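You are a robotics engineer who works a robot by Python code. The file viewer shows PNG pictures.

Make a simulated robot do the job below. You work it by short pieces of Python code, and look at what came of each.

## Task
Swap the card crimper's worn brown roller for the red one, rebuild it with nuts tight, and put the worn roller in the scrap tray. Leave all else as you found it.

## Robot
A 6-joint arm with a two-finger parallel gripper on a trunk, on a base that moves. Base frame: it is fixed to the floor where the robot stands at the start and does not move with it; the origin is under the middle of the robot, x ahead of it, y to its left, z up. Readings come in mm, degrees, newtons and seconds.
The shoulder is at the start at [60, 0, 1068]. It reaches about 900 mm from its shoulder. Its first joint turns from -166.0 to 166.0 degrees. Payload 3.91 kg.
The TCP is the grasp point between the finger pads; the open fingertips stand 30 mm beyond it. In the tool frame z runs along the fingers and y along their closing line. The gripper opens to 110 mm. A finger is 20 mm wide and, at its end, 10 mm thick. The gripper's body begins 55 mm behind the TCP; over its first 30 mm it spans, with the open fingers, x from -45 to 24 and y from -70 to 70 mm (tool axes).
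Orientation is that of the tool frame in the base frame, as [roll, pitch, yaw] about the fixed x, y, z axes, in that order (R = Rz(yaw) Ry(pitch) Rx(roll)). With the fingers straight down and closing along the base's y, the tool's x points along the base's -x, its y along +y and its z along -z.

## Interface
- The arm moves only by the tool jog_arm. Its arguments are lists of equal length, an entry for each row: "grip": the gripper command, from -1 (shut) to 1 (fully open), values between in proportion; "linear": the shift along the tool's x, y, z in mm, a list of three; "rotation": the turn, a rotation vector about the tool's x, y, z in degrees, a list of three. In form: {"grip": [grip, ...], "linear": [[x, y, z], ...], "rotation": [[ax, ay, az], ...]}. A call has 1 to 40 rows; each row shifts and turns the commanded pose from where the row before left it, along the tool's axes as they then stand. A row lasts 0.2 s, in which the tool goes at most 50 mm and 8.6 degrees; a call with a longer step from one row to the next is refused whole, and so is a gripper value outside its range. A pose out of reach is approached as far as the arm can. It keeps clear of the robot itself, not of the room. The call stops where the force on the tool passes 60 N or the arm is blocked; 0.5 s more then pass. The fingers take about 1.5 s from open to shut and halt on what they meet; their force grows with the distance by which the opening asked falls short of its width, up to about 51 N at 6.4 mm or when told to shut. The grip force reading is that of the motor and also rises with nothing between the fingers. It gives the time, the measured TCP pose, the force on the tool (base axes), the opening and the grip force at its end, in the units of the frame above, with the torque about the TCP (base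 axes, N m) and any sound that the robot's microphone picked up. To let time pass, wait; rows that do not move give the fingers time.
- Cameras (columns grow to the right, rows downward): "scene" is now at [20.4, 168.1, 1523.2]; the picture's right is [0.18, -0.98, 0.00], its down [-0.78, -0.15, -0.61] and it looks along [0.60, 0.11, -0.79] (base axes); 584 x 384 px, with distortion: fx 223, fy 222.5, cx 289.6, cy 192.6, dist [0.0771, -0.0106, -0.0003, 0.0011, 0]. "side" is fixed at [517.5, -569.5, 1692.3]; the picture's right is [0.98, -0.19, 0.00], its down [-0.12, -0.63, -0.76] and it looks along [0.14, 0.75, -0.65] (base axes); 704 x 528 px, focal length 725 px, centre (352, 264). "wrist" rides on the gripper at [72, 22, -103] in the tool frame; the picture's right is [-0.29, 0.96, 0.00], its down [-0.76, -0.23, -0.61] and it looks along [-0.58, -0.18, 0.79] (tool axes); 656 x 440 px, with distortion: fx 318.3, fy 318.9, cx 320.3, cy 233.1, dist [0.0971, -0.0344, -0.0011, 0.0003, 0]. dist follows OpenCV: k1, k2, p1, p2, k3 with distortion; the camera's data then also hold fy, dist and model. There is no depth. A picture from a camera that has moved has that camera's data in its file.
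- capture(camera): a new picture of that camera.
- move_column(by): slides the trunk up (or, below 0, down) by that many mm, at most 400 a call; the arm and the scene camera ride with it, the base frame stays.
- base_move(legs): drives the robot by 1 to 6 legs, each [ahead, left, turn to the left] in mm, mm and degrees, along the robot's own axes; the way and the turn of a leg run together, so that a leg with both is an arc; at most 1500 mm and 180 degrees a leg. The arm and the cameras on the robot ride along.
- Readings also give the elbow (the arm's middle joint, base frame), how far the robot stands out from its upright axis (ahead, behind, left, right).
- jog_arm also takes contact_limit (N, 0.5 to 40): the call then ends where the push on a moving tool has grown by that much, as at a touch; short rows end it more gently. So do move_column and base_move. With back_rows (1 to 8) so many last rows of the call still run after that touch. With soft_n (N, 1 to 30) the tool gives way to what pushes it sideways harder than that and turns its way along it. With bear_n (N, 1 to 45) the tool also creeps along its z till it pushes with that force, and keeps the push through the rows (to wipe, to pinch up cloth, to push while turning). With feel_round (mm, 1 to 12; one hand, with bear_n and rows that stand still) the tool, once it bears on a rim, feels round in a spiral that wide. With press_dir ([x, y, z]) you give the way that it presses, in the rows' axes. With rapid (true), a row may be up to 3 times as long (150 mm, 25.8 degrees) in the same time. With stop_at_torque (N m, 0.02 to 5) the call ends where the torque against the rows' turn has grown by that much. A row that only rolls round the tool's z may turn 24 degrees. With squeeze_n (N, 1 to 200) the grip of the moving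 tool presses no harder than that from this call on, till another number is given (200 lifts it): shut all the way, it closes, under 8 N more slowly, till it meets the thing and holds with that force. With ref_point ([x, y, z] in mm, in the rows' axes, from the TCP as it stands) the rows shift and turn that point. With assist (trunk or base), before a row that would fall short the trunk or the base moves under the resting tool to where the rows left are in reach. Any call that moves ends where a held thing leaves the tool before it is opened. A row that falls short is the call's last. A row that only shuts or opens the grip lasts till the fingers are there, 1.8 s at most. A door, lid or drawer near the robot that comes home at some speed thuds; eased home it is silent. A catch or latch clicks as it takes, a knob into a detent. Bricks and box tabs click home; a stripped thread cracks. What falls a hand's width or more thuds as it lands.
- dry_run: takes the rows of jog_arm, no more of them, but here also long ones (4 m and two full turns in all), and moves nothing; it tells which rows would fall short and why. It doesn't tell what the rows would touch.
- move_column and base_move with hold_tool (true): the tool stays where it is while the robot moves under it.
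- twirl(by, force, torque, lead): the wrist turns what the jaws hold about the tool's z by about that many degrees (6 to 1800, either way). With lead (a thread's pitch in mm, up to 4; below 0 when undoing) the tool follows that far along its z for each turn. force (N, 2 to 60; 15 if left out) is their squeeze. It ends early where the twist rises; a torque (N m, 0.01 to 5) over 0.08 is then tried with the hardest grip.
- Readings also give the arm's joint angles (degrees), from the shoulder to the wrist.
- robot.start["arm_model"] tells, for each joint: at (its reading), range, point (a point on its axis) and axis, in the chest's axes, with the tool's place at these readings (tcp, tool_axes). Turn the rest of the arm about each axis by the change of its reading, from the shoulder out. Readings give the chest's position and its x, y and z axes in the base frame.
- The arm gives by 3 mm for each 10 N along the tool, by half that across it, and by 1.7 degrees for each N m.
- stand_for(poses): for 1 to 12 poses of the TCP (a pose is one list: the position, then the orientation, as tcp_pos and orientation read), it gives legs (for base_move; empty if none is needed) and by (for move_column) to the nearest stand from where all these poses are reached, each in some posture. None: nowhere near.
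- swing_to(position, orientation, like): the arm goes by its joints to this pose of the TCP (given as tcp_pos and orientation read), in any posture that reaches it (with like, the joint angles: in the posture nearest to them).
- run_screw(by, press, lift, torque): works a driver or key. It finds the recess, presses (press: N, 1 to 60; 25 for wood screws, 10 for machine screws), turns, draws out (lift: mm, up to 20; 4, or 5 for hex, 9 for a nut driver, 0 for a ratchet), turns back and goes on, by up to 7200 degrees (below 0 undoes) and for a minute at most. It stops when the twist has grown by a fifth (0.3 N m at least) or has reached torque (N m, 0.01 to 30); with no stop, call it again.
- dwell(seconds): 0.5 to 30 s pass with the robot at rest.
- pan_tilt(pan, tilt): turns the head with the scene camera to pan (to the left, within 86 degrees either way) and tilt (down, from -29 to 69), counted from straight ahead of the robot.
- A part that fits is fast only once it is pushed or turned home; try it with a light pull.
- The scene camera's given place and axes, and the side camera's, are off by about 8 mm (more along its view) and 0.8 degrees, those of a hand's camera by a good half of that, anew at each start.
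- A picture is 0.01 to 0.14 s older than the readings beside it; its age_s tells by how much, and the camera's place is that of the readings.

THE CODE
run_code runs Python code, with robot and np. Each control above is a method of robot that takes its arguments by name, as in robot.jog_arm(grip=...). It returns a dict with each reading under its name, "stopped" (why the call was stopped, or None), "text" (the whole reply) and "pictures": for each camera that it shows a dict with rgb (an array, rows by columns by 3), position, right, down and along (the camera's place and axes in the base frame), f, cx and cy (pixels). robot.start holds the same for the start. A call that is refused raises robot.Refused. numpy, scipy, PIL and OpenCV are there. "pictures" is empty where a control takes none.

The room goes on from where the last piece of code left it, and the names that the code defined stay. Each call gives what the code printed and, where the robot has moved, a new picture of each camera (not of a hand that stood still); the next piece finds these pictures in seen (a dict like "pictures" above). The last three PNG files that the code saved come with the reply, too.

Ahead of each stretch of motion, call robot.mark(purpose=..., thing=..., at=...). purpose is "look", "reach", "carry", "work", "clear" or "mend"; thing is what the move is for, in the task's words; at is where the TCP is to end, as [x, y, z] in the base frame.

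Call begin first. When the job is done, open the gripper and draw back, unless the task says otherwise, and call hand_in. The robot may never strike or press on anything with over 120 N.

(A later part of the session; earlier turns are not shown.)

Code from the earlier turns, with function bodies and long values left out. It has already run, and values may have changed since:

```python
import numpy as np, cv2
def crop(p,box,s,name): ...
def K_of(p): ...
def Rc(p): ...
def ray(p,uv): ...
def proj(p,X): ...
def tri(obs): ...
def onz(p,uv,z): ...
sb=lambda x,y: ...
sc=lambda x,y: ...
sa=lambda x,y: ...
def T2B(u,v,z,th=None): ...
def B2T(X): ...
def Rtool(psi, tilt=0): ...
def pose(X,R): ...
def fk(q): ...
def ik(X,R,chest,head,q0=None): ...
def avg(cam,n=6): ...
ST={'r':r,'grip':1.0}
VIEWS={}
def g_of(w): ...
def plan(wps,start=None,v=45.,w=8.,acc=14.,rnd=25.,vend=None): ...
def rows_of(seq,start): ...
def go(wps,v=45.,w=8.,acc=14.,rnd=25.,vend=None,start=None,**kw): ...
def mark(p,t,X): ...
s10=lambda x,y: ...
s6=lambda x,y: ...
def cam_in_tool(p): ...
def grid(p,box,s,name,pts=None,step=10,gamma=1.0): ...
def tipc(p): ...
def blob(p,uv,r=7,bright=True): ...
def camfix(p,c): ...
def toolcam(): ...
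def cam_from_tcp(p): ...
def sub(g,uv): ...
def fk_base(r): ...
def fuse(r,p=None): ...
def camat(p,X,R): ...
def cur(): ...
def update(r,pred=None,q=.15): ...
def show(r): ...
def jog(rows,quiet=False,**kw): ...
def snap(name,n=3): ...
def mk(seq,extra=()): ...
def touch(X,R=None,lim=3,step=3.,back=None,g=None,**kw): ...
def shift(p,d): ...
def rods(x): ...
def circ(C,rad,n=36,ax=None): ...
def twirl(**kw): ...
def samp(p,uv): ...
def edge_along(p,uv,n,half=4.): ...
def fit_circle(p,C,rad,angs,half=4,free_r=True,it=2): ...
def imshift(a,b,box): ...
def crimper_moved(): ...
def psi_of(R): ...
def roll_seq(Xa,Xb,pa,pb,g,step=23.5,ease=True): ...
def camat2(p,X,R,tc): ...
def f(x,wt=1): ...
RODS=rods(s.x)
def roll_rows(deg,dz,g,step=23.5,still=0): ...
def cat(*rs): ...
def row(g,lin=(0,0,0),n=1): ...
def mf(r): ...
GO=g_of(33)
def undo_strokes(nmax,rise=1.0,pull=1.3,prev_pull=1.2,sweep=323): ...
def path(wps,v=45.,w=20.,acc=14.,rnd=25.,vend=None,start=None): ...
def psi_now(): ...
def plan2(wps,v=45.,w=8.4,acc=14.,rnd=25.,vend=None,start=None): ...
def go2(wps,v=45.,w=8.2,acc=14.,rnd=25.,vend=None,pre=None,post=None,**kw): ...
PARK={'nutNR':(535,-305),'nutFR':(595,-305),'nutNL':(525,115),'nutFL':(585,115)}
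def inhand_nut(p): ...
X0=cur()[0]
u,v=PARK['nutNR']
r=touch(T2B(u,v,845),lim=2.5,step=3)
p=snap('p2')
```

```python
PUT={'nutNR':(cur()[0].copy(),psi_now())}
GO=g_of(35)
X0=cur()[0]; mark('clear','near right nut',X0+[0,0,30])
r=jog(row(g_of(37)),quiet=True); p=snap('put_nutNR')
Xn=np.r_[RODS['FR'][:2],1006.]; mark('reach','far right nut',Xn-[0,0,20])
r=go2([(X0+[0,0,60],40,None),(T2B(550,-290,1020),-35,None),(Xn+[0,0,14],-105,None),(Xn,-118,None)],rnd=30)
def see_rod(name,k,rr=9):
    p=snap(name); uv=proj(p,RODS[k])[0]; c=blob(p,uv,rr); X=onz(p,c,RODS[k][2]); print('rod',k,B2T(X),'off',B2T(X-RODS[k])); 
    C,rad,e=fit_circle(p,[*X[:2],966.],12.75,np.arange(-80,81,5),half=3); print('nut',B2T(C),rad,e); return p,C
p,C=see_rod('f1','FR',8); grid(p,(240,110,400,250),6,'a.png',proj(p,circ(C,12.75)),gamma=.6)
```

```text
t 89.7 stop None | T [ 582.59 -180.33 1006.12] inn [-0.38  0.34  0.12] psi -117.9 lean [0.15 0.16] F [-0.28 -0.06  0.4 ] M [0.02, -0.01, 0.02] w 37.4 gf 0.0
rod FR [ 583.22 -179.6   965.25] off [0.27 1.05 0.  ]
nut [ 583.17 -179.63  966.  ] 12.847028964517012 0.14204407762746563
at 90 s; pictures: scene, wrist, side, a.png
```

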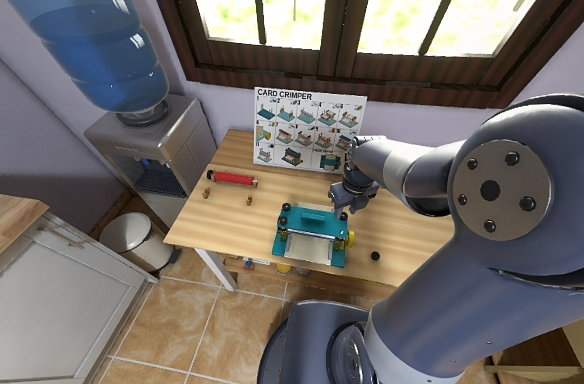

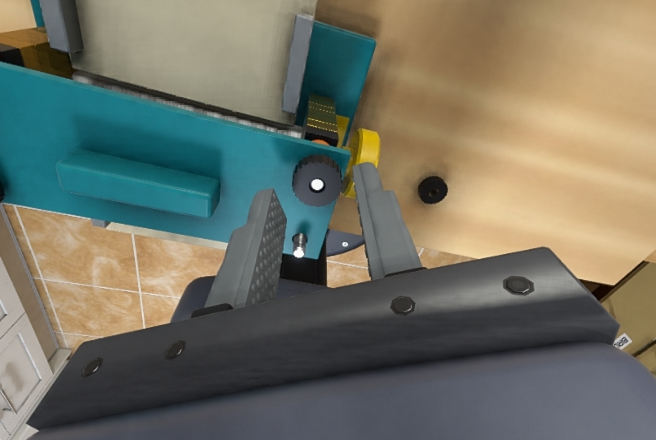

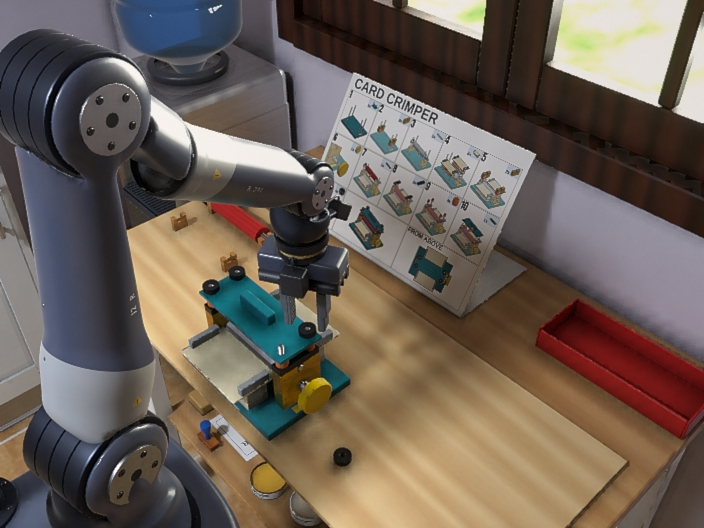

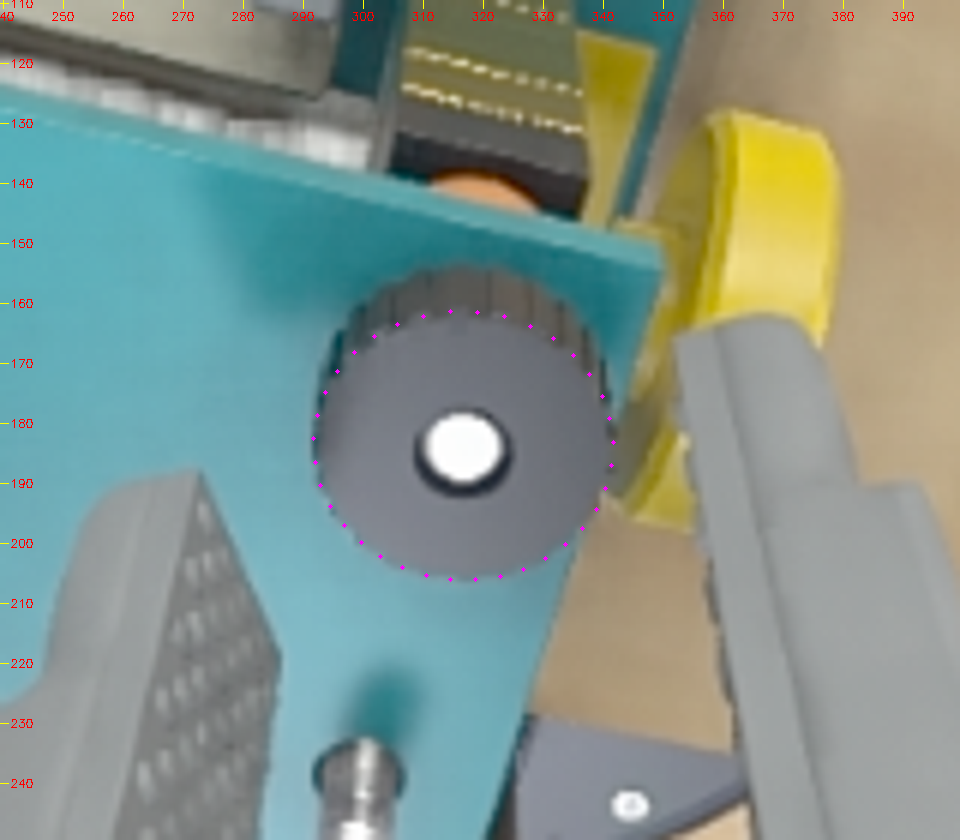

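```python
def seat_on_nut(C,psi,z=986.3,sq=40):
    X=np.r_[C[:2],z]; seq=plan2([(X,psi,None)],v=10,acc=6)
    return jog(cat(mk(seq),row(-1.),row(-1.,n=2)),squeeze_n=sq)
mark('work','far right nut',np.r_[C[:2],986.3])
r=seat_on_nut(C,-118)
for a in(2,4):
    r=jog(dict(grip=[-1.]*3,linear=[[0,0,0]]*3,rotation=[[0,0,-a/2],[0,0,-a/2],[0,0,0]]))
```

```text
t 91.8 stop None | T [ 583.07 -180.37  986.29] inn [-0.18 -1.41 -0.02] psi -118.2 lean [ 0.13 -0.11] F [ 1.94 -2.75  1.  ] M [0.09, 0.01, -0.05] w 24.8 gf 39.5
    ['mean force: [2.38, -0.5, 0.96]']
t 92.5 stop None | T [ 583.13 -180.41  986.4 ] inn [ 0.14 -0.11  0.29] psi -116.3 lean [ 0.17 -0.13] F [ 0.12 -2.08  2.1 ] M [-0.01, -0.13, -0.12] w 24.8 gf 40.2
t 93.4 stop None | T [ 583.16 -180.85  986.5 ] inn [ 0.1  -1.29  0.3 ] psi -112.2 lean [ 0.15 -0.13] F [-0.71 -2.27  1.1 ] M [0.02, -0.09, -0.12] w 24.8 gf 40.0
at 93 s; pictures: scene, wrist, side
```

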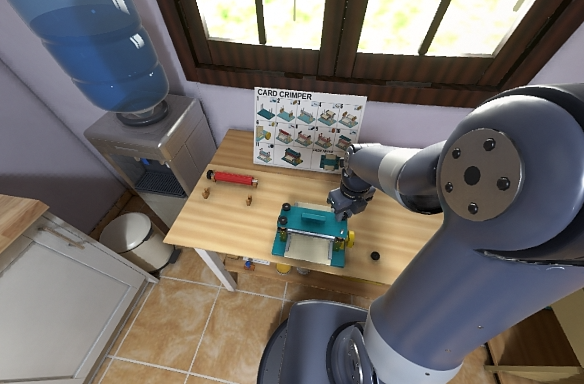

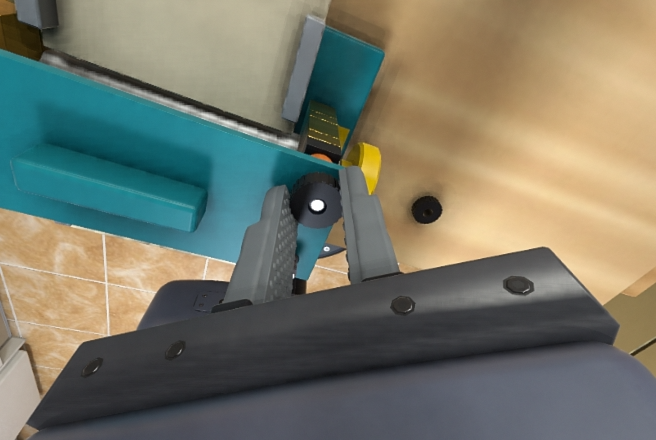

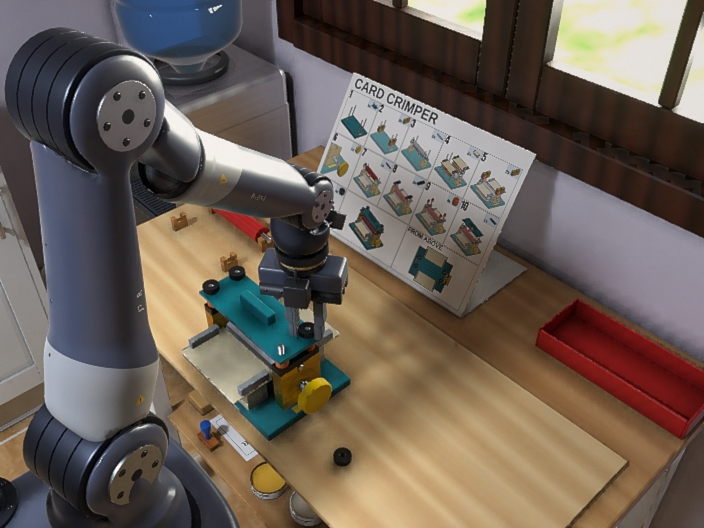

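```python
def Tl(du,dv,dz=0): return cur()[1].inv().apply(T2B(du,dv,dz))
r=jog(cat(row(-1.,Tl(0,-.35)),roll_rows(-317,.9,-1.),row(-1.,n=2)),squeeze_n=15); print(r['joint angles'])
def undo_rest(first_pull=0.):
    # strokes 2,3 need no pull: the thread is longer than that
    for i in range(2):
        r=jog(cat(row(GO),roll_rows(323,0,GO)),quiet=True)
        r=jog(cat(row(-1.),roll_rows(-323,.9,-1.),row(-1.,n=2)) if i==0 else cat(row(-1.),roll_rows(-323,.9,-1.),row(-1.,(0,0,-1.3)),row(-1.,n=3)),quiet=True)
        print(i,r['time_s'],r['stopped'],B2T(cur()[0]),mf(r),r['width'],r['joint angles'][-1])
        if r['stopped'] or np.linalg.norm(mf(r)[:2])>9: return r
    if mf(r)[2]>-1.6: return r
    return undo_strokes(4,rise=.9,prev_pull=1.3)
GO=g_of(33)
if np.linalg.norm(mf(r)[:2])<9: r=undo_rest()
```

```text
t 97.1 stop None | T [ 582.5  -180.7   988.85] inn [-0.68  0.51  1.49] psi -154.9 lean [0.2  0.05] F [-0.75  2.   -0.6 ] M [-0.09, 0.01, -0.06] w 25.1 gf 17.8
    ['mean force: [-2.11, 0.9, 0.5]']
[-11.4, 18.9, 0.0, 108.8, -0.1, 52.2, -161.8]
0 105.6 None [ 582.22 -180.45  990.11] [1.37 1.78 1.17] 24.6 -161.7
1 114.3 None [ 581.86 -180.69  991.54] [-1.67  1.67 -4.25] 24.9 -161.7
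0 122.8 None [ 581.81 -180.08  992.75] [-1.94  1.51 -4.37] 25.0 -161.3 None
1 131.2 None [ 582.83 -180.92  994.84] [ 0.59  1.86 -0.44] 25.2 -161.4 None
at 131 s; pictures: scene, wrist, side
```

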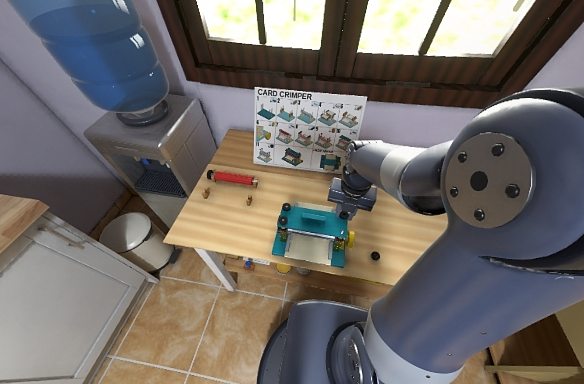

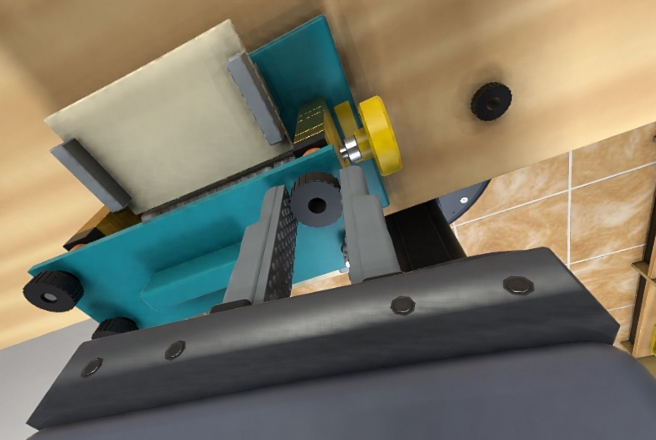

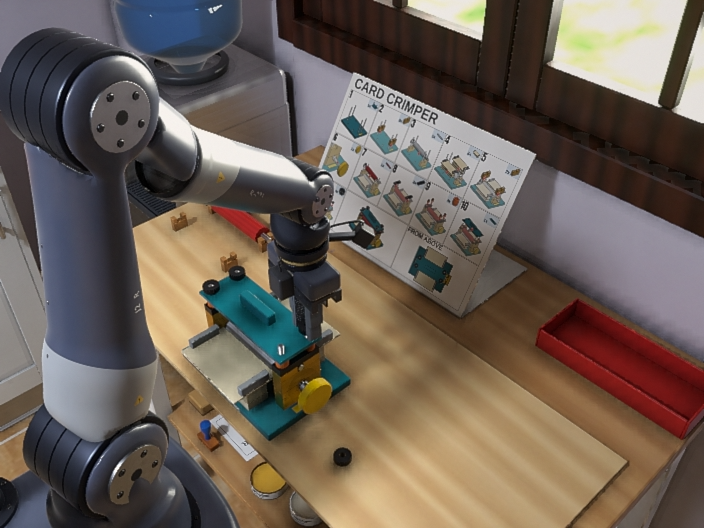

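```python
def park_nut(key,label,psi=45,zup=1012):
    X0=cur()[0]; u,v=PARK[key]; p0=psi_now(); mark('carry',label,T2B(u,v,861))
    r=go2([(X0+[0,0,14],None,None),(X0+[0,0,28],p0-12,None),(T2B(u,v,zup),psi+62,None),(T2B(u,v,870),psi,None)],rnd=30,acc=10,quiet=True)
    if r['stopped']: show(r); return False
    r=touch(T2B(u,v,853),lim=2.5,step=2.5)
    if not r['stopped']: return False
    PUT[key]=(cur()[0].copy(),psi_now()); mark('clear',label,cur()[0]+[0,0,30]); jog(row(g_of(37)),quiet=True); snap('put_'+key); return True
ok=park_nut('nutFR','far right nut')
if ok:
    X0=cur()[0]; Xn=np.r_[RODS['FL'][:2],1006.]; mark('reach','far left nut',Xn-[0,0,20])
    r=go2([(X0+[0,0,60],40,None),(T2B(590,-285,1025),-10,None),(Xn+[0,0,18],-85,None),(Xn,-94,None)],rnd=30); print(r['joint angles'])
    p,C=see_rod('f2','FL',8); grid(p,(240,110,400,250),6,'a.png',proj(p,circ(C,12.75)),gamma=.6)
```

```text
t 137.9 stop stopped in row 5: the force on the tool changed by as much as was asked; the commanded pose now lies on the row's line, as far along as the tool got | T [ 595.73 -305.39  862.37] inn None psi 45.4 lean [0.04 0.1 ] F [0.49 0.4  0.8 ] M [0.02, -0.01, 0.01] w 25.2 gf 13.1
    ["stopped in row 5: the force on the tool changed by as much as was asked; the commanded pose now lies on the row's line, as far along as the tool got"]
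t 143.1 stop None | T [ 583.73   -9.78 1005.93] inn [ 0.17  0.97 -0.07] psi -94.4 lean [-0.04 -0.26] F [-0.28  0.88  0.3 ] M [-0.02, 0.04, -0.02] w 37.0 gf 0.1
[-35.7, 26.2, 0.0, 94.3, -0.2, 59.6, 161.9]
rod FL [583.25 -10.41 965.25] off [-0.32  0.31  0.  ]
nut [583.11 -10.46 966.  ] 12.741951112206056 0.1112670810962566
at 143 s; pictures: scene, wrist, side, a.png
```

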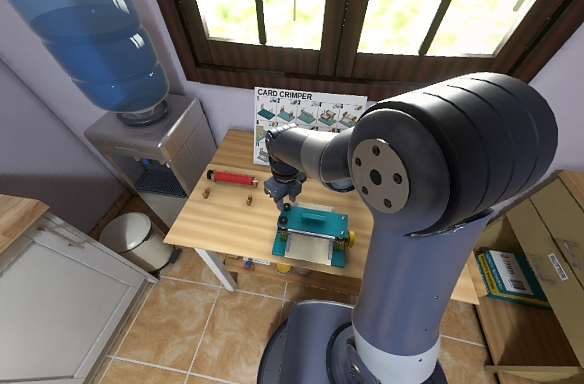

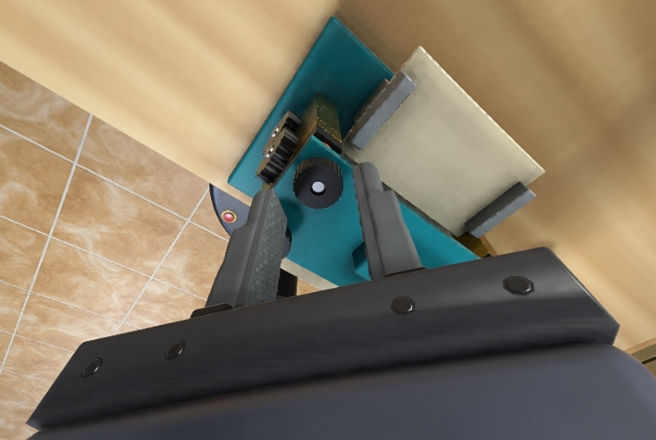

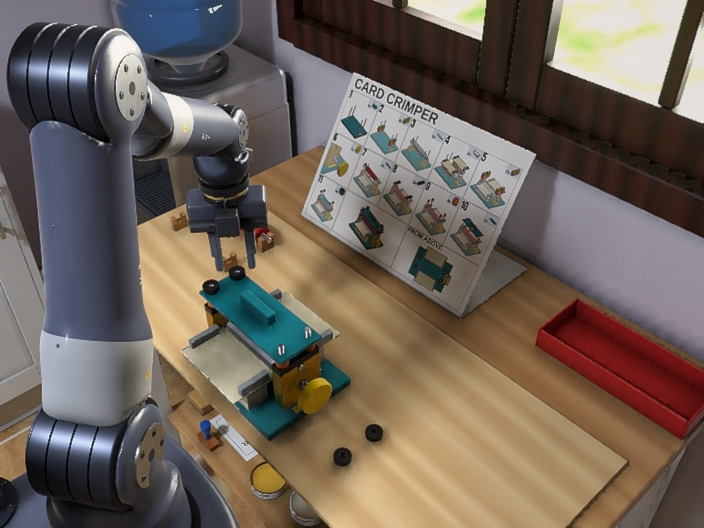

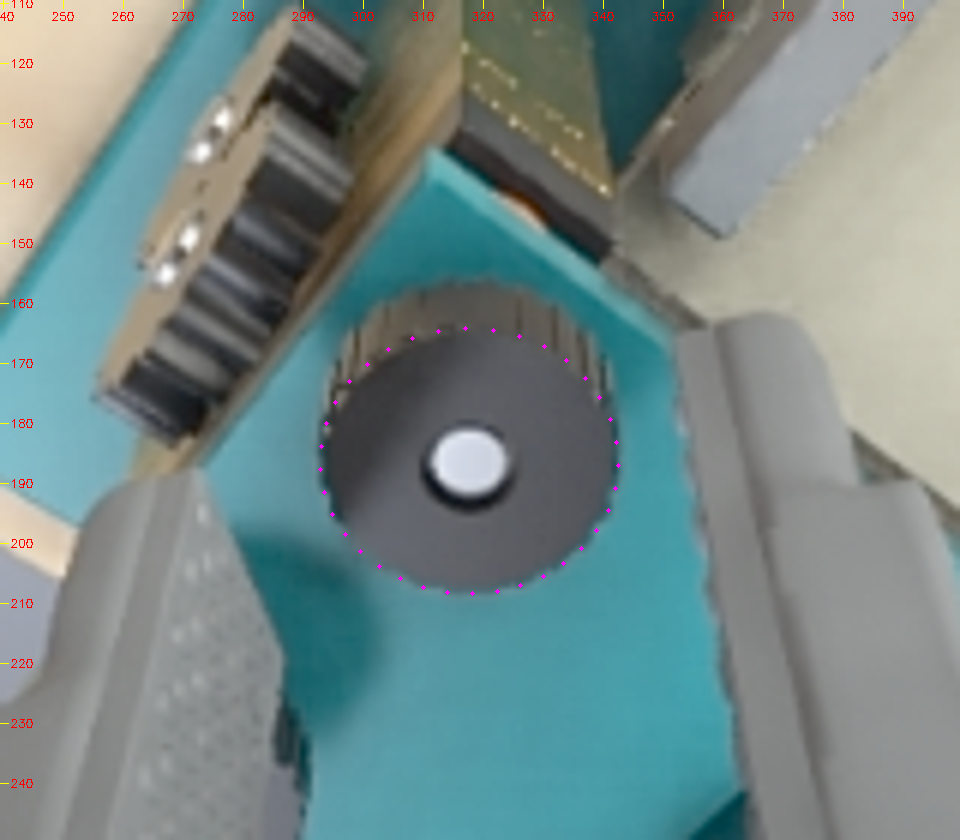

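```python
def undo_nut(C,psi,label):
    mark('work',label,np.r_[C[:2],992])
    r=seat_on_nut(C,psi,sq=22); F=mf(r)
    if r['stopped'] or np.linalg.norm(F[:2])>10: return r
    d=F*.15; d[2]=0
    r=jog(cat(row(-1.,Tl(d[0],d[1])),roll_rows(-323,.9,-1.),row(-1.,n=2))); print(r['joint angles'])
    if r['stopped'] or np.linalg.norm(mf(r)[:2])>9: return r
    for i in range(2):
        r=jog(cat(row(GO),roll_rows(323,0,GO)),quiet=True,squeeze_n=15)
        r=jog(cat(row(-1.),roll_rows(-323,.9,-1.),row(-1.,n=2)),quiet=True)
        print(i,r['time_s'],r['stopped'],B2T(cur()[0]),mf(r),r['width'],r['joint angles'][-1])
        if r['stopped'] or np.linalg.norm(mf(r)[:2])>9: return r
    return undo_strokes(4,rise=.9,prev_pull=0.)
r=undo_nut(C,-94,'far left nut')
```

```text
t 145.3 stop None | T [583.34 -10.83 986.41] inn [ 0.45 -0.72  0.22] psi -93.9 lean [0.03 0.01] F [-2.08  0.83  1.2 ] M [0.0, 0.02, 0.05] w 24.7 gf 19.0
    ['mean force: [-2.25, -1.15, 0.43]']
t 149.0 stop None | T [583.68 -10.38 987.14] inn [ 0.73  0.43 -0.18] psi -130.5 lean [0.1  0.26] F [1.57 1.38 1.4 ] M [0.04, -0.03, 0.08] w 24.7 gf 19.6
    ['mean force: [0.85, 1.4, 1.81]']
[-35.5, 27.7, 0.0, 96.1, 0.2, 56.0, -162.3]
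0 157.3 None [582.74 -11.37 988.36] [-1.65  0.35 -1.08] 25.4 -161.9
1 165.5 None [584.24 -10.91 989.03] [4.05 0.71 1.54] 24.7 -162.0
0 174.6 None [582.46 -10.17 990.37] [ 4.1  -1.12 -0.09] 24.9 -162.2 None
at 175 s; pictures: scene, wrist, side
```

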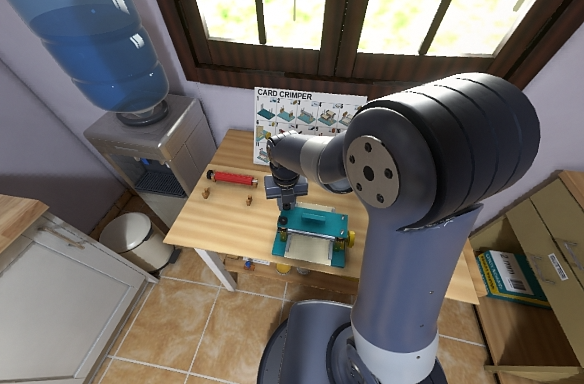

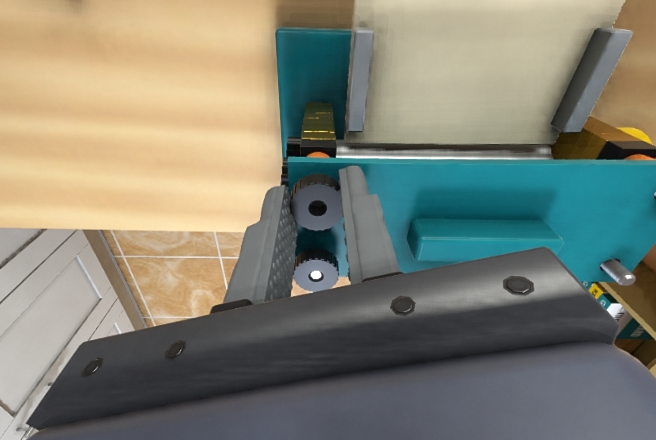

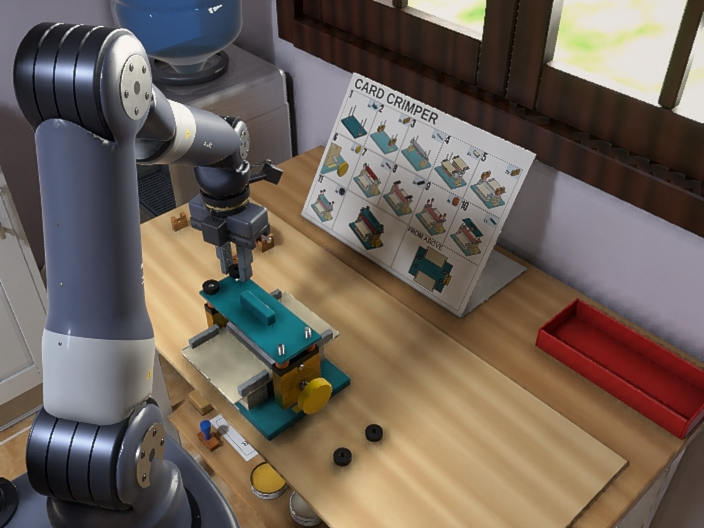

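```python
r=jog(cat(row(-1.,(0,0,-.8),n=2),row(-1.,n=3)))
```

```text
t 175.7 stop None | T [582.42 -10.15 991.15] inn [-0.05  0.03 -1.56] psi -130.2 lean [ 0.24 -0.09] F [ 4.57  1.27 -5.9 ] M [0.06, -0.07, -0.06] w 24.9 gf 13.5
    ['mean force: [3.11, 2.96, -4.68]']
at 176 s; pictures: scene, wrist, side
```

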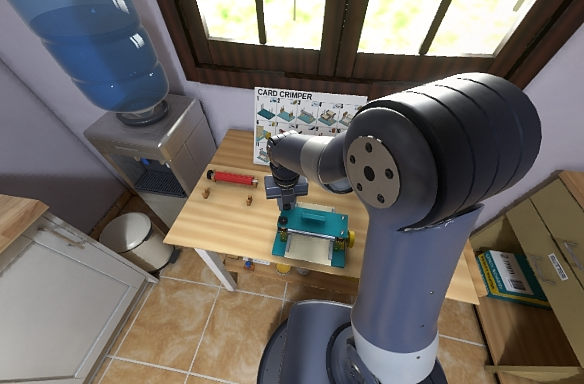

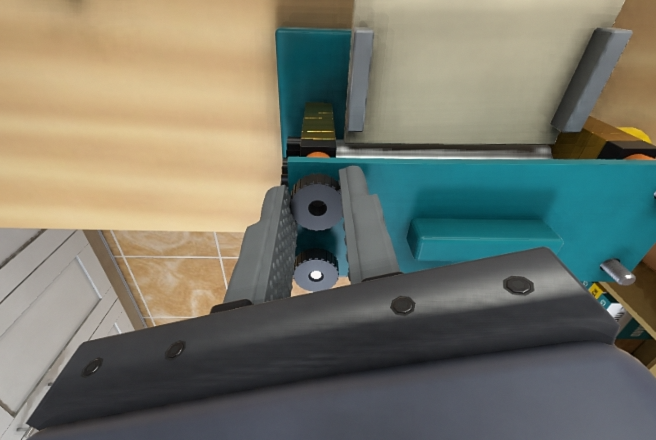

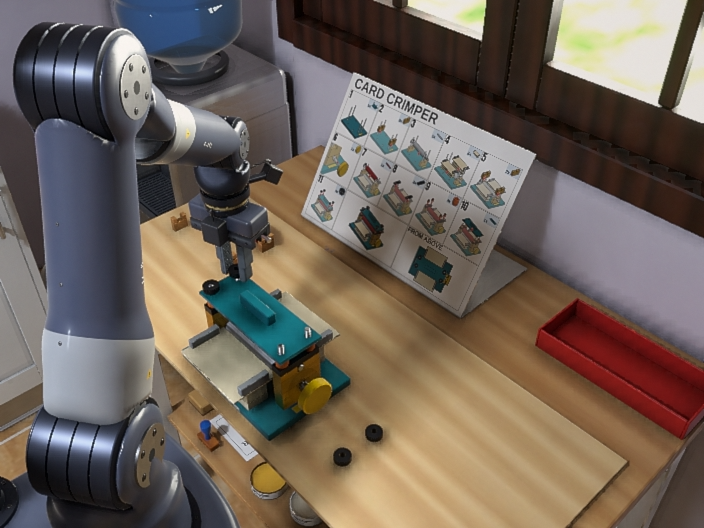

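```python
r=undo_strokes(2,rise=1.1,pull=2.2,prev_pull=1.7)
p=snap('f3'); print(inhand_nut(p))
```

```text
0 183.8 None [583.17 -10.8  994.93] [-1.23 -0.25 -0.34] 25.4 -162.0 None
(array([ 1.23, -0.08, 21.  ]), np.float64(4.267977022837878))
at 184 s; pictures: scene, wrist, side
```

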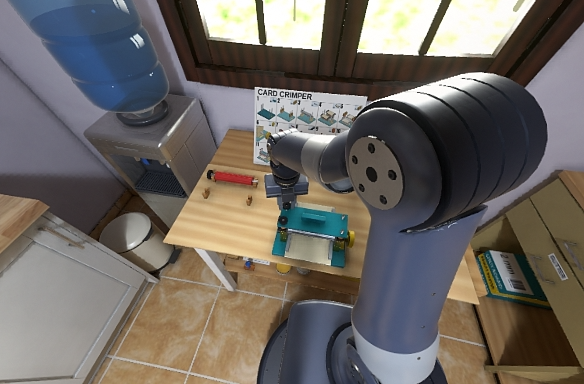

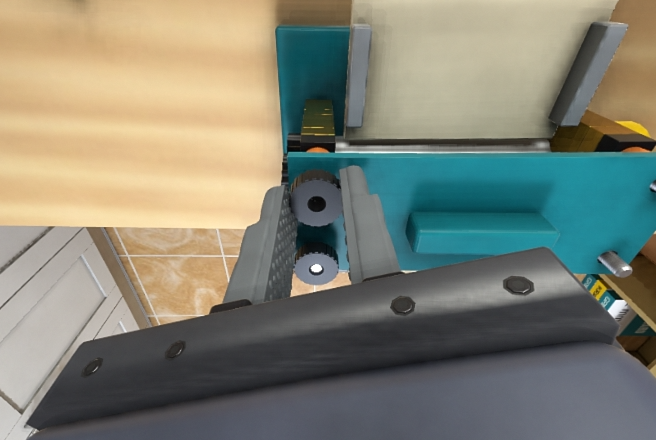

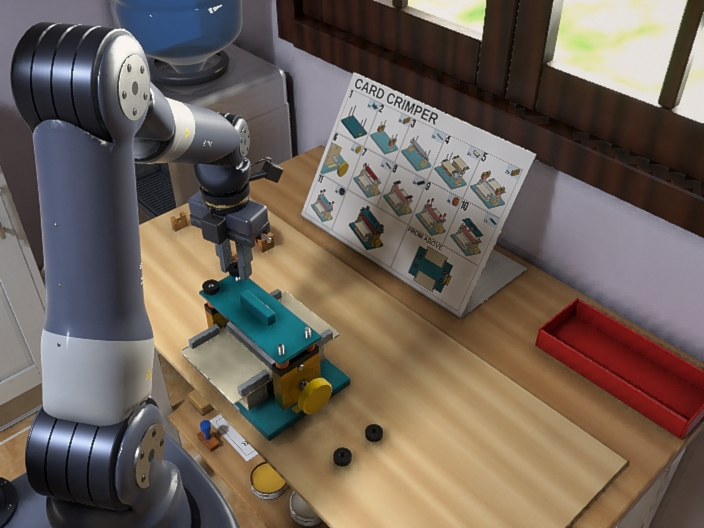

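```python
ok=park_nut('nutFL','far left nut',psi=60)
if ok:
    X0=cur()[0]; Xn=np.r_[RODS['NL'][:2],1006.]; mark('reach','near left nut',Xn-[0,0,20])
    r=go2([(X0+[0,0,50],50,None),(T2B(575,100,1020),-25,None),(Xn+[0,0,16],-80,None),(Xn,-90,None)],rnd=30); print(r['joint angles'])
    p,C=see_rod('f4','NL',8); grid(p,(240,110,400,250),6,'a.png',proj(p,circ(C,12.75)),gamma=.6)
```

```text
t 190.9 stop stopped in row 5: the force on the tool changed by as much as was asked; the commanded pose now lies on the row's line, as far along as the tool got | T [585.15 114.8  863.36] inn None psi 60.3 lean [ 0.18 -0.06] F [ 0.7 -0.2  0.5] M [-0.01, 0.0, 0.01] w 25.4 gf 13.0
    ["stopped in row 5: the force on the tool changed by as much as was asked; the commanded pose now lies on the row's line, as far along as the tool got"]
t 196.2 stop None | T [ 533.6    -9.66 1005.58] inn [-1.98  0.93 -0.44] psi -90.1 lean [-0.31 -0.  ] F [ 0.23 -0.38  0.8 ] M [0.01, 0.01, 0.0] w 37.4 gf 0.1
[-39.9, 21.0, 0.0, 101.9, 0.3, 57.3, 161.6]
rod NL [535.32  -9.41 965.25] off [-0.17  1.13  0.  ]
nut [535.23  -9.5  966.  ] 12.773076212327805 0.12773159307498183
at 196 s; pictures: scene, wrist, side, a.png
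```

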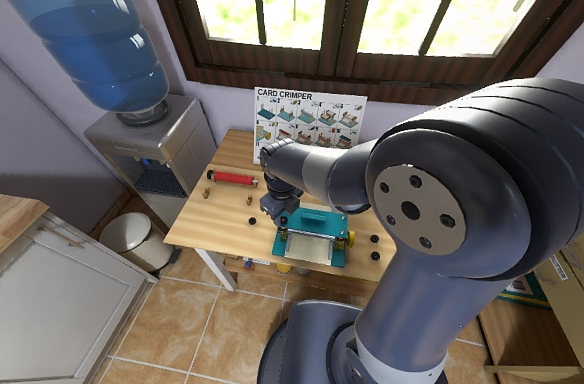

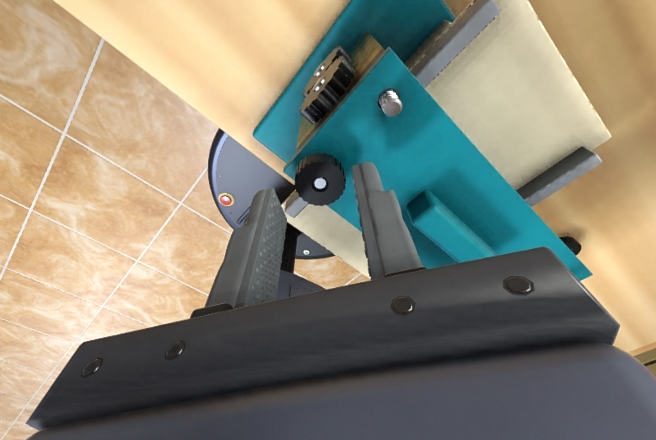

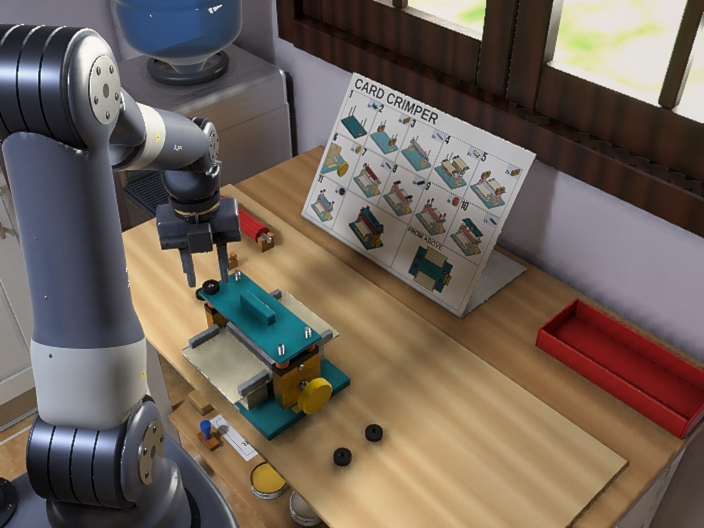

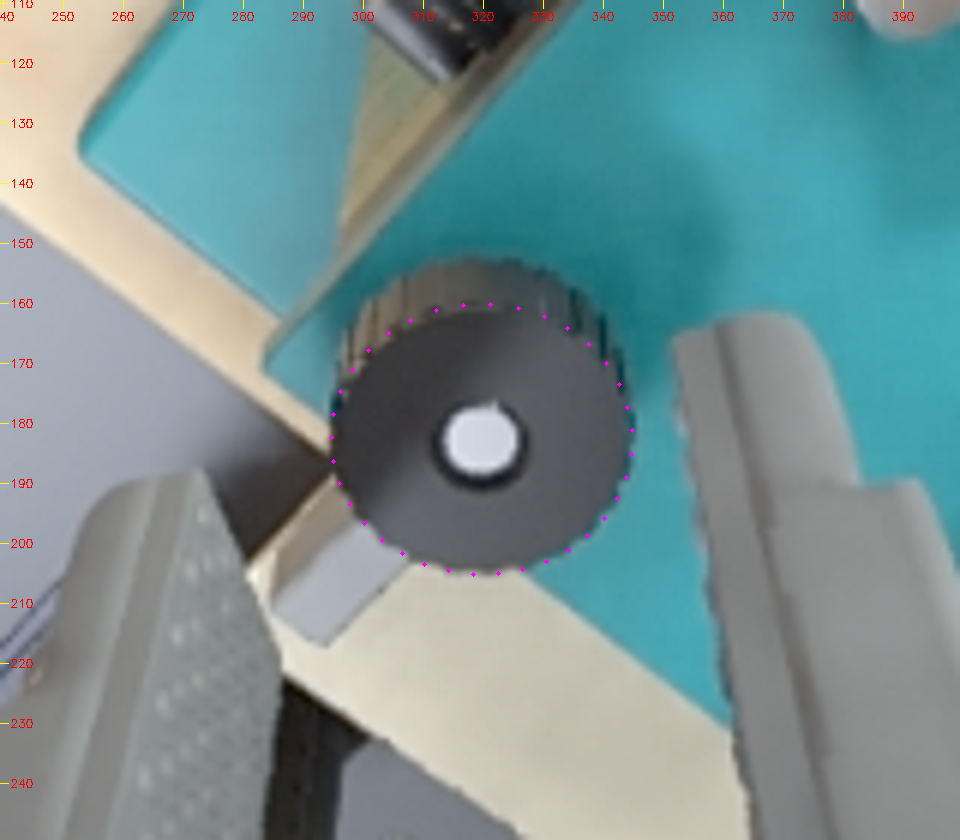

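```python
def undo_nut(C,psi,label):
    mark('work',label,np.r_[C[:2],994])
    r=seat_on_nut(C,psi,sq=22); F=mf(r)
    if r['stopped'] or np.linalg.norm(F[:2])>10: return r
    d=F*.15; d[2]=0
    r=jog(cat(row(-1.,Tl(d[0],d[1])),roll_rows(-323,1.1,-1.),row(-1.,n=2))); print(r['joint angles'])
    if r['stopped'] or np.linalg.norm(mf(r)[:2])>9: return r
    for i in range(3):
        r=jog(cat(row(GO),roll_rows(323,0,GO)),quiet=True,squeeze_n=15)
        r=jog(cat(row(-1.),roll_rows(-323,1.1,-1.),row(-1.,n=2)),quiet=True)
        print(i,r['time_s'],r['stopped'],B2T(cur()[0]),mf(r),r['width'],r['joint angles'][-1])
        if r['stopped'] or np.linalg.norm(mf(r)[:2])>9: return r
    return undo_strokes(3,rise=1.1,pull=2.2,prev_pull=0.)
r=undo_nut(C+T2B(0,-.3,0),-90,'near left nut')
p=snap('f5'); print(inhand_nut(p))
```

```text
t 198.7 stop None | T [535.71  -9.9  985.93] inn [ 0.93 -0.19 -0.7 ] psi -90.0 lean [ 0.02 -0.08] F [-1.73  1.2   0.2 ] M [0.02, 0.01, 0.01] w 25.1 gf 18.6
    ['mean force: [-1.36, -0.69, 0.08]']
t 202.4 stop None | T [536.23 -10.26 986.64] inn [ 0.76 -0.39 -0.4 ] psi -126.8 lean [ 0.11 -0.12] F [-2.53  0.29 -0.6 ] M [0.03, 0.0, 0.0] w 25.1 gf 19.2
    ['mean force: [-0.37, -2.26, -0.98]']
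[-39.9, 23.2, 0.0, 102.9, -0.1, 53.9, -161.5]
0 210.9 None [535.26 -10.39 989.27] [-3.86 -1.29  1.99] 24.6 -161.8
1 220.1 None [536.36 -10.41 989.43] [ 0.45  0.71 -0.59] 24.9 -161.5
2 228.4 None [535.25 -10.19 991.94] [-1.65  0.08 -1.23] 25.2 -161.2
0 237.2 None [535.76  -9.99 995.07] [-0.22  0.15 -0.37] 25.0 -161.5 None
(array([-0.17, -0.06, 21.  ]), np.float64(4.262253096177963))
at 237 s; pictures: scene, wrist, side
```

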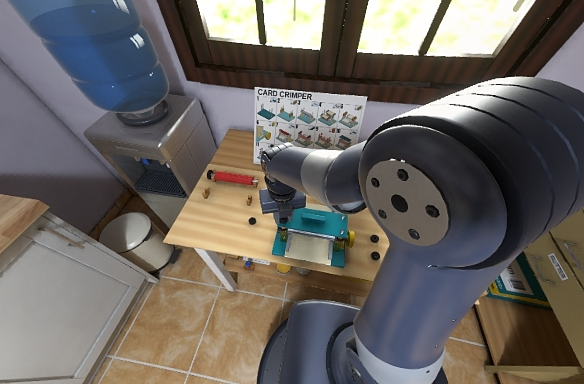

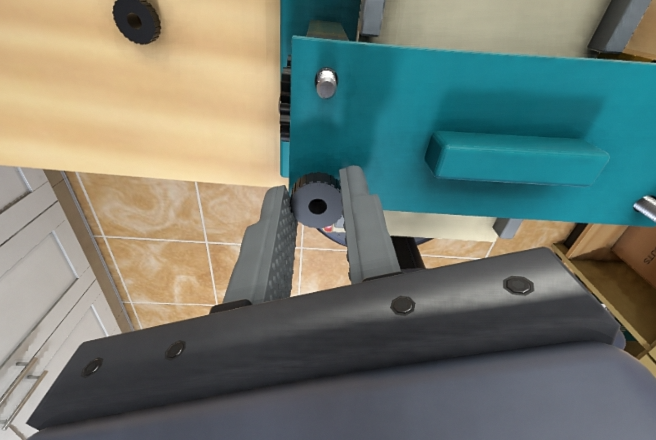

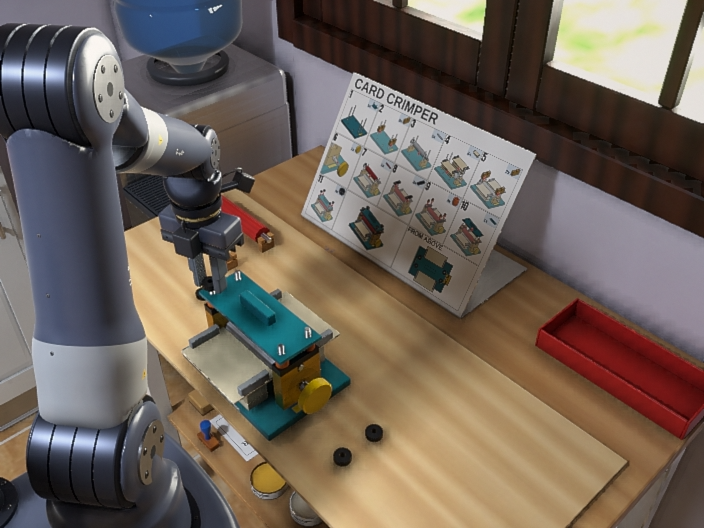

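```python
def park_nut(key,label,psi=45,zup=1012,dpsi=62):
    X0=cur()[0]; u,v=PARK[key]; p0=psi_now(); mark('carry',label,T2B(u,v,861))
    r=go2([(X0+[0,0,14],None,None),(X0+[0,0,28],p0-12,None),(T2B(u,v,zup),psi+dpsi,None),(T2B(u,v,870),psi,None)],rnd=30,acc=10,quiet=True)
    if r['stopped']: show(r); return False
    r=touch(T2B(u,v,853),lim=2.5,step=2.5)
    if not r['stopped']: return False
    PUT[key]=(cur()[0].copy(),psi_now()); mark('clear',label,cur()[0]+[0,0,30]); jog(row(g_of(37)),quiet=True); snap('put_'+key); return True
ok=park_nut('nutNL','near left nut',psi=80,dpsi=50)
CEN=np.mean(list(RODS.values()),0)
if ok:
    X0=cur()[0]; Xn=np.r_[CEN[:2],1030.]; mark('reach','top plate',np.r_[CEN[:2],987])
    r=go2([(X0+[0,0,50],80,None),(T2B(530,100,1035),100,None),(Xn+[0,0,8],121.8,g_of(32)),(Xn,121.8,None)],rnd=35)
    p=snap('g1'); crop(p,(100,0,560,330),2.6,'a.png')
```

```text
t 243.7 stop stopped in row 5: the force on the tool changed by as much as was asked; the commanded pose now lies on the row's line, as far along as the tool got | T [525.4  114.86 863.22] inn None psi 80.0 lean [ 0.01 -0.1 ] F [-0.71 -0.38  0.6 ] M [-0.01, 0.05, 0.01] w 25.0 gf 13.0
    ["stopped in row 5: the force on the tool changed by as much as was asked; the commanded pose now lies on the row's line, as far along as the tool got"]
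t 247.6 stop None | T [ 559.89  -96.85 1030.  ] inn [ 0.73 -1.39  0.  ] psi 121.5 lean [0.   0.36] F [ 0.01 -0.36  0.3 ] M [-0.01, 0.0, -0.05] w 36.8 gf 0.1
at 248 s; pictures: scene, wrist, side, a.png
```

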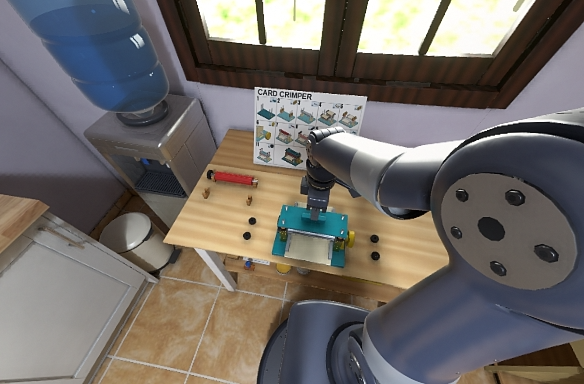

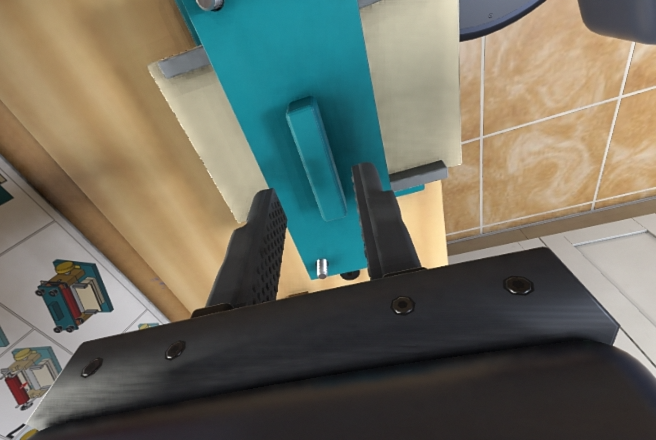

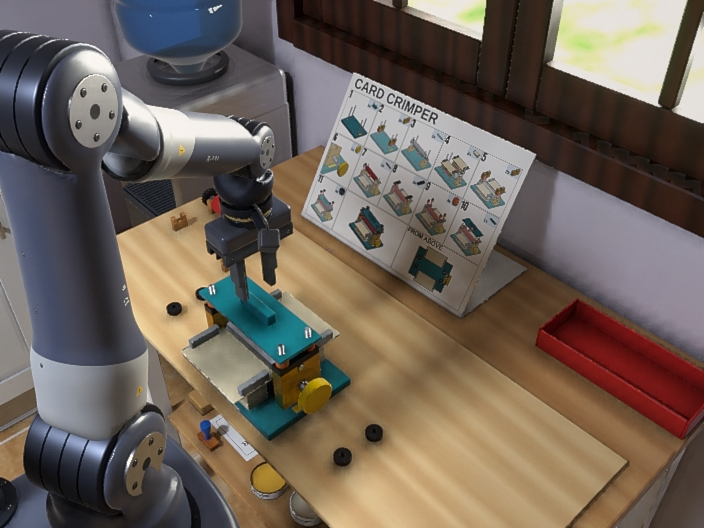

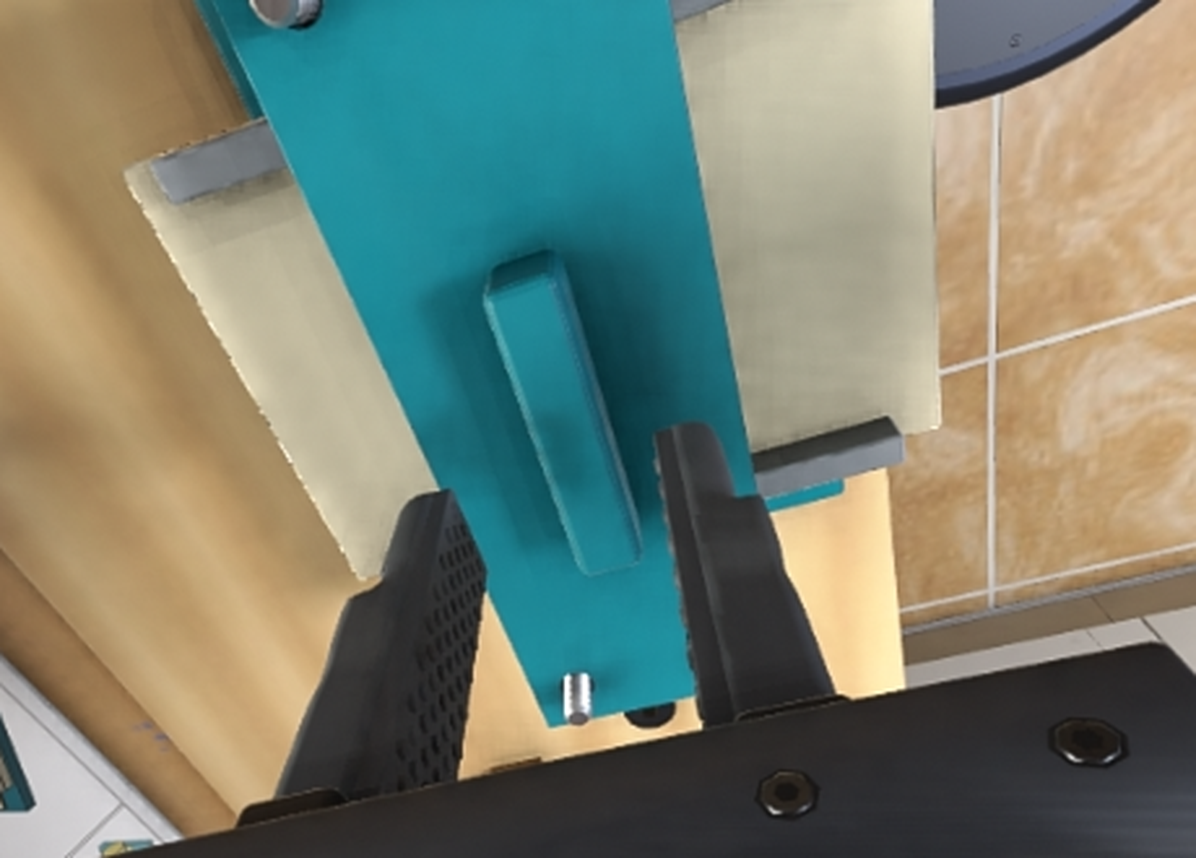

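```python
ANG=-0.21
def CR(du,dv,z):
    a=np.radians(ANG); c=B2T(CEN); return T2B(c[0]+du*np.cos(a)-dv*np.sin(a),c[1]+du*np.sin(a)+dv*np.cos(a),z)
def B2C(X):
    a=np.radians(ANG); d=B2T(X)-np.r_[B2T(CEN)[:2],0]; return np.array([d[0]*np.cos(a)+d[1]*np.sin(a),-d[0]*np.sin(a)+d[1]*np.cos(a),d[2]])
def boxpts(fn,u0,u1,v0,v1,z0,z1,n=12):
    t=np.linspace(0,1,n);o=[]
    for a in t:
        for z in(z0,z1):
            for v in(v0,v1): o.append(fn(u0+a*(u1-u0),v,z))
            for u in(u0,u1): o.append(fn(u,v0+a*(v1-v0),z))
    return np.array(o)
g1=VIEWS['g1']; f5=VIEWS['f5']
for nm,v,uvs in [('g1',g1,[(312.5,279.5),(368,266.5),(357.5,0),(193,40)]),('f5',f5,[(293,36),(289,190),(655,64),(655,224)]),('h3',VIEWS['h3'],[(278,170)]),('h0',VIEWS['h0'],[(277.5,121),(650,3)])]:
    for z in (953,955): print(nm,z,[B2C(onz(v,uv,z))[:2] for uv in uvs])
pts=np.vstack([boxpts(CR,-7,7,-35,35,953,973),boxpts(CR,-39,39,-97,97,953,953,25)])
grid(g1,(180,0,420,300),3.5,'a.png',proj(g1,pts),20)
grid(f5,(260,10,656,260),3,'b.png',proj(f5,pts),20)
```

```text
g1 953 [array([36.02, 98.89]), array([-9.72, 97.75]), array([-37.74, -65.31]), array([ 40.93, -72.97])]
g1 955 [array([35.36, 96.94]), array([-9.88, 95.81]), array([-37.59, -65.44]), array([ 40.21, -73.02])]
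f5 953 [array([38.73, 99.95]), array([-28.53, 100.17]), array([ 38.72, -43.06]), array([-34.44, -96.26])]
f5 955 [array([38.96, 99.82]), array([-27.38, 100.04]), array([ 38.95, -41.24]), array([-33.21, -93.72])]
h3 953 [array([-38.55, -98.77])]
h3 955 [array([-39.41, -98.23])]
h0 953 [array([-38.55, -98.49]), array([-37.45,  98.2 ])]
h0 955 [array([-39.1 , -98.05]), array([-38.01,  96.69])]
at 248 s; pictures: a.png, b.png
```

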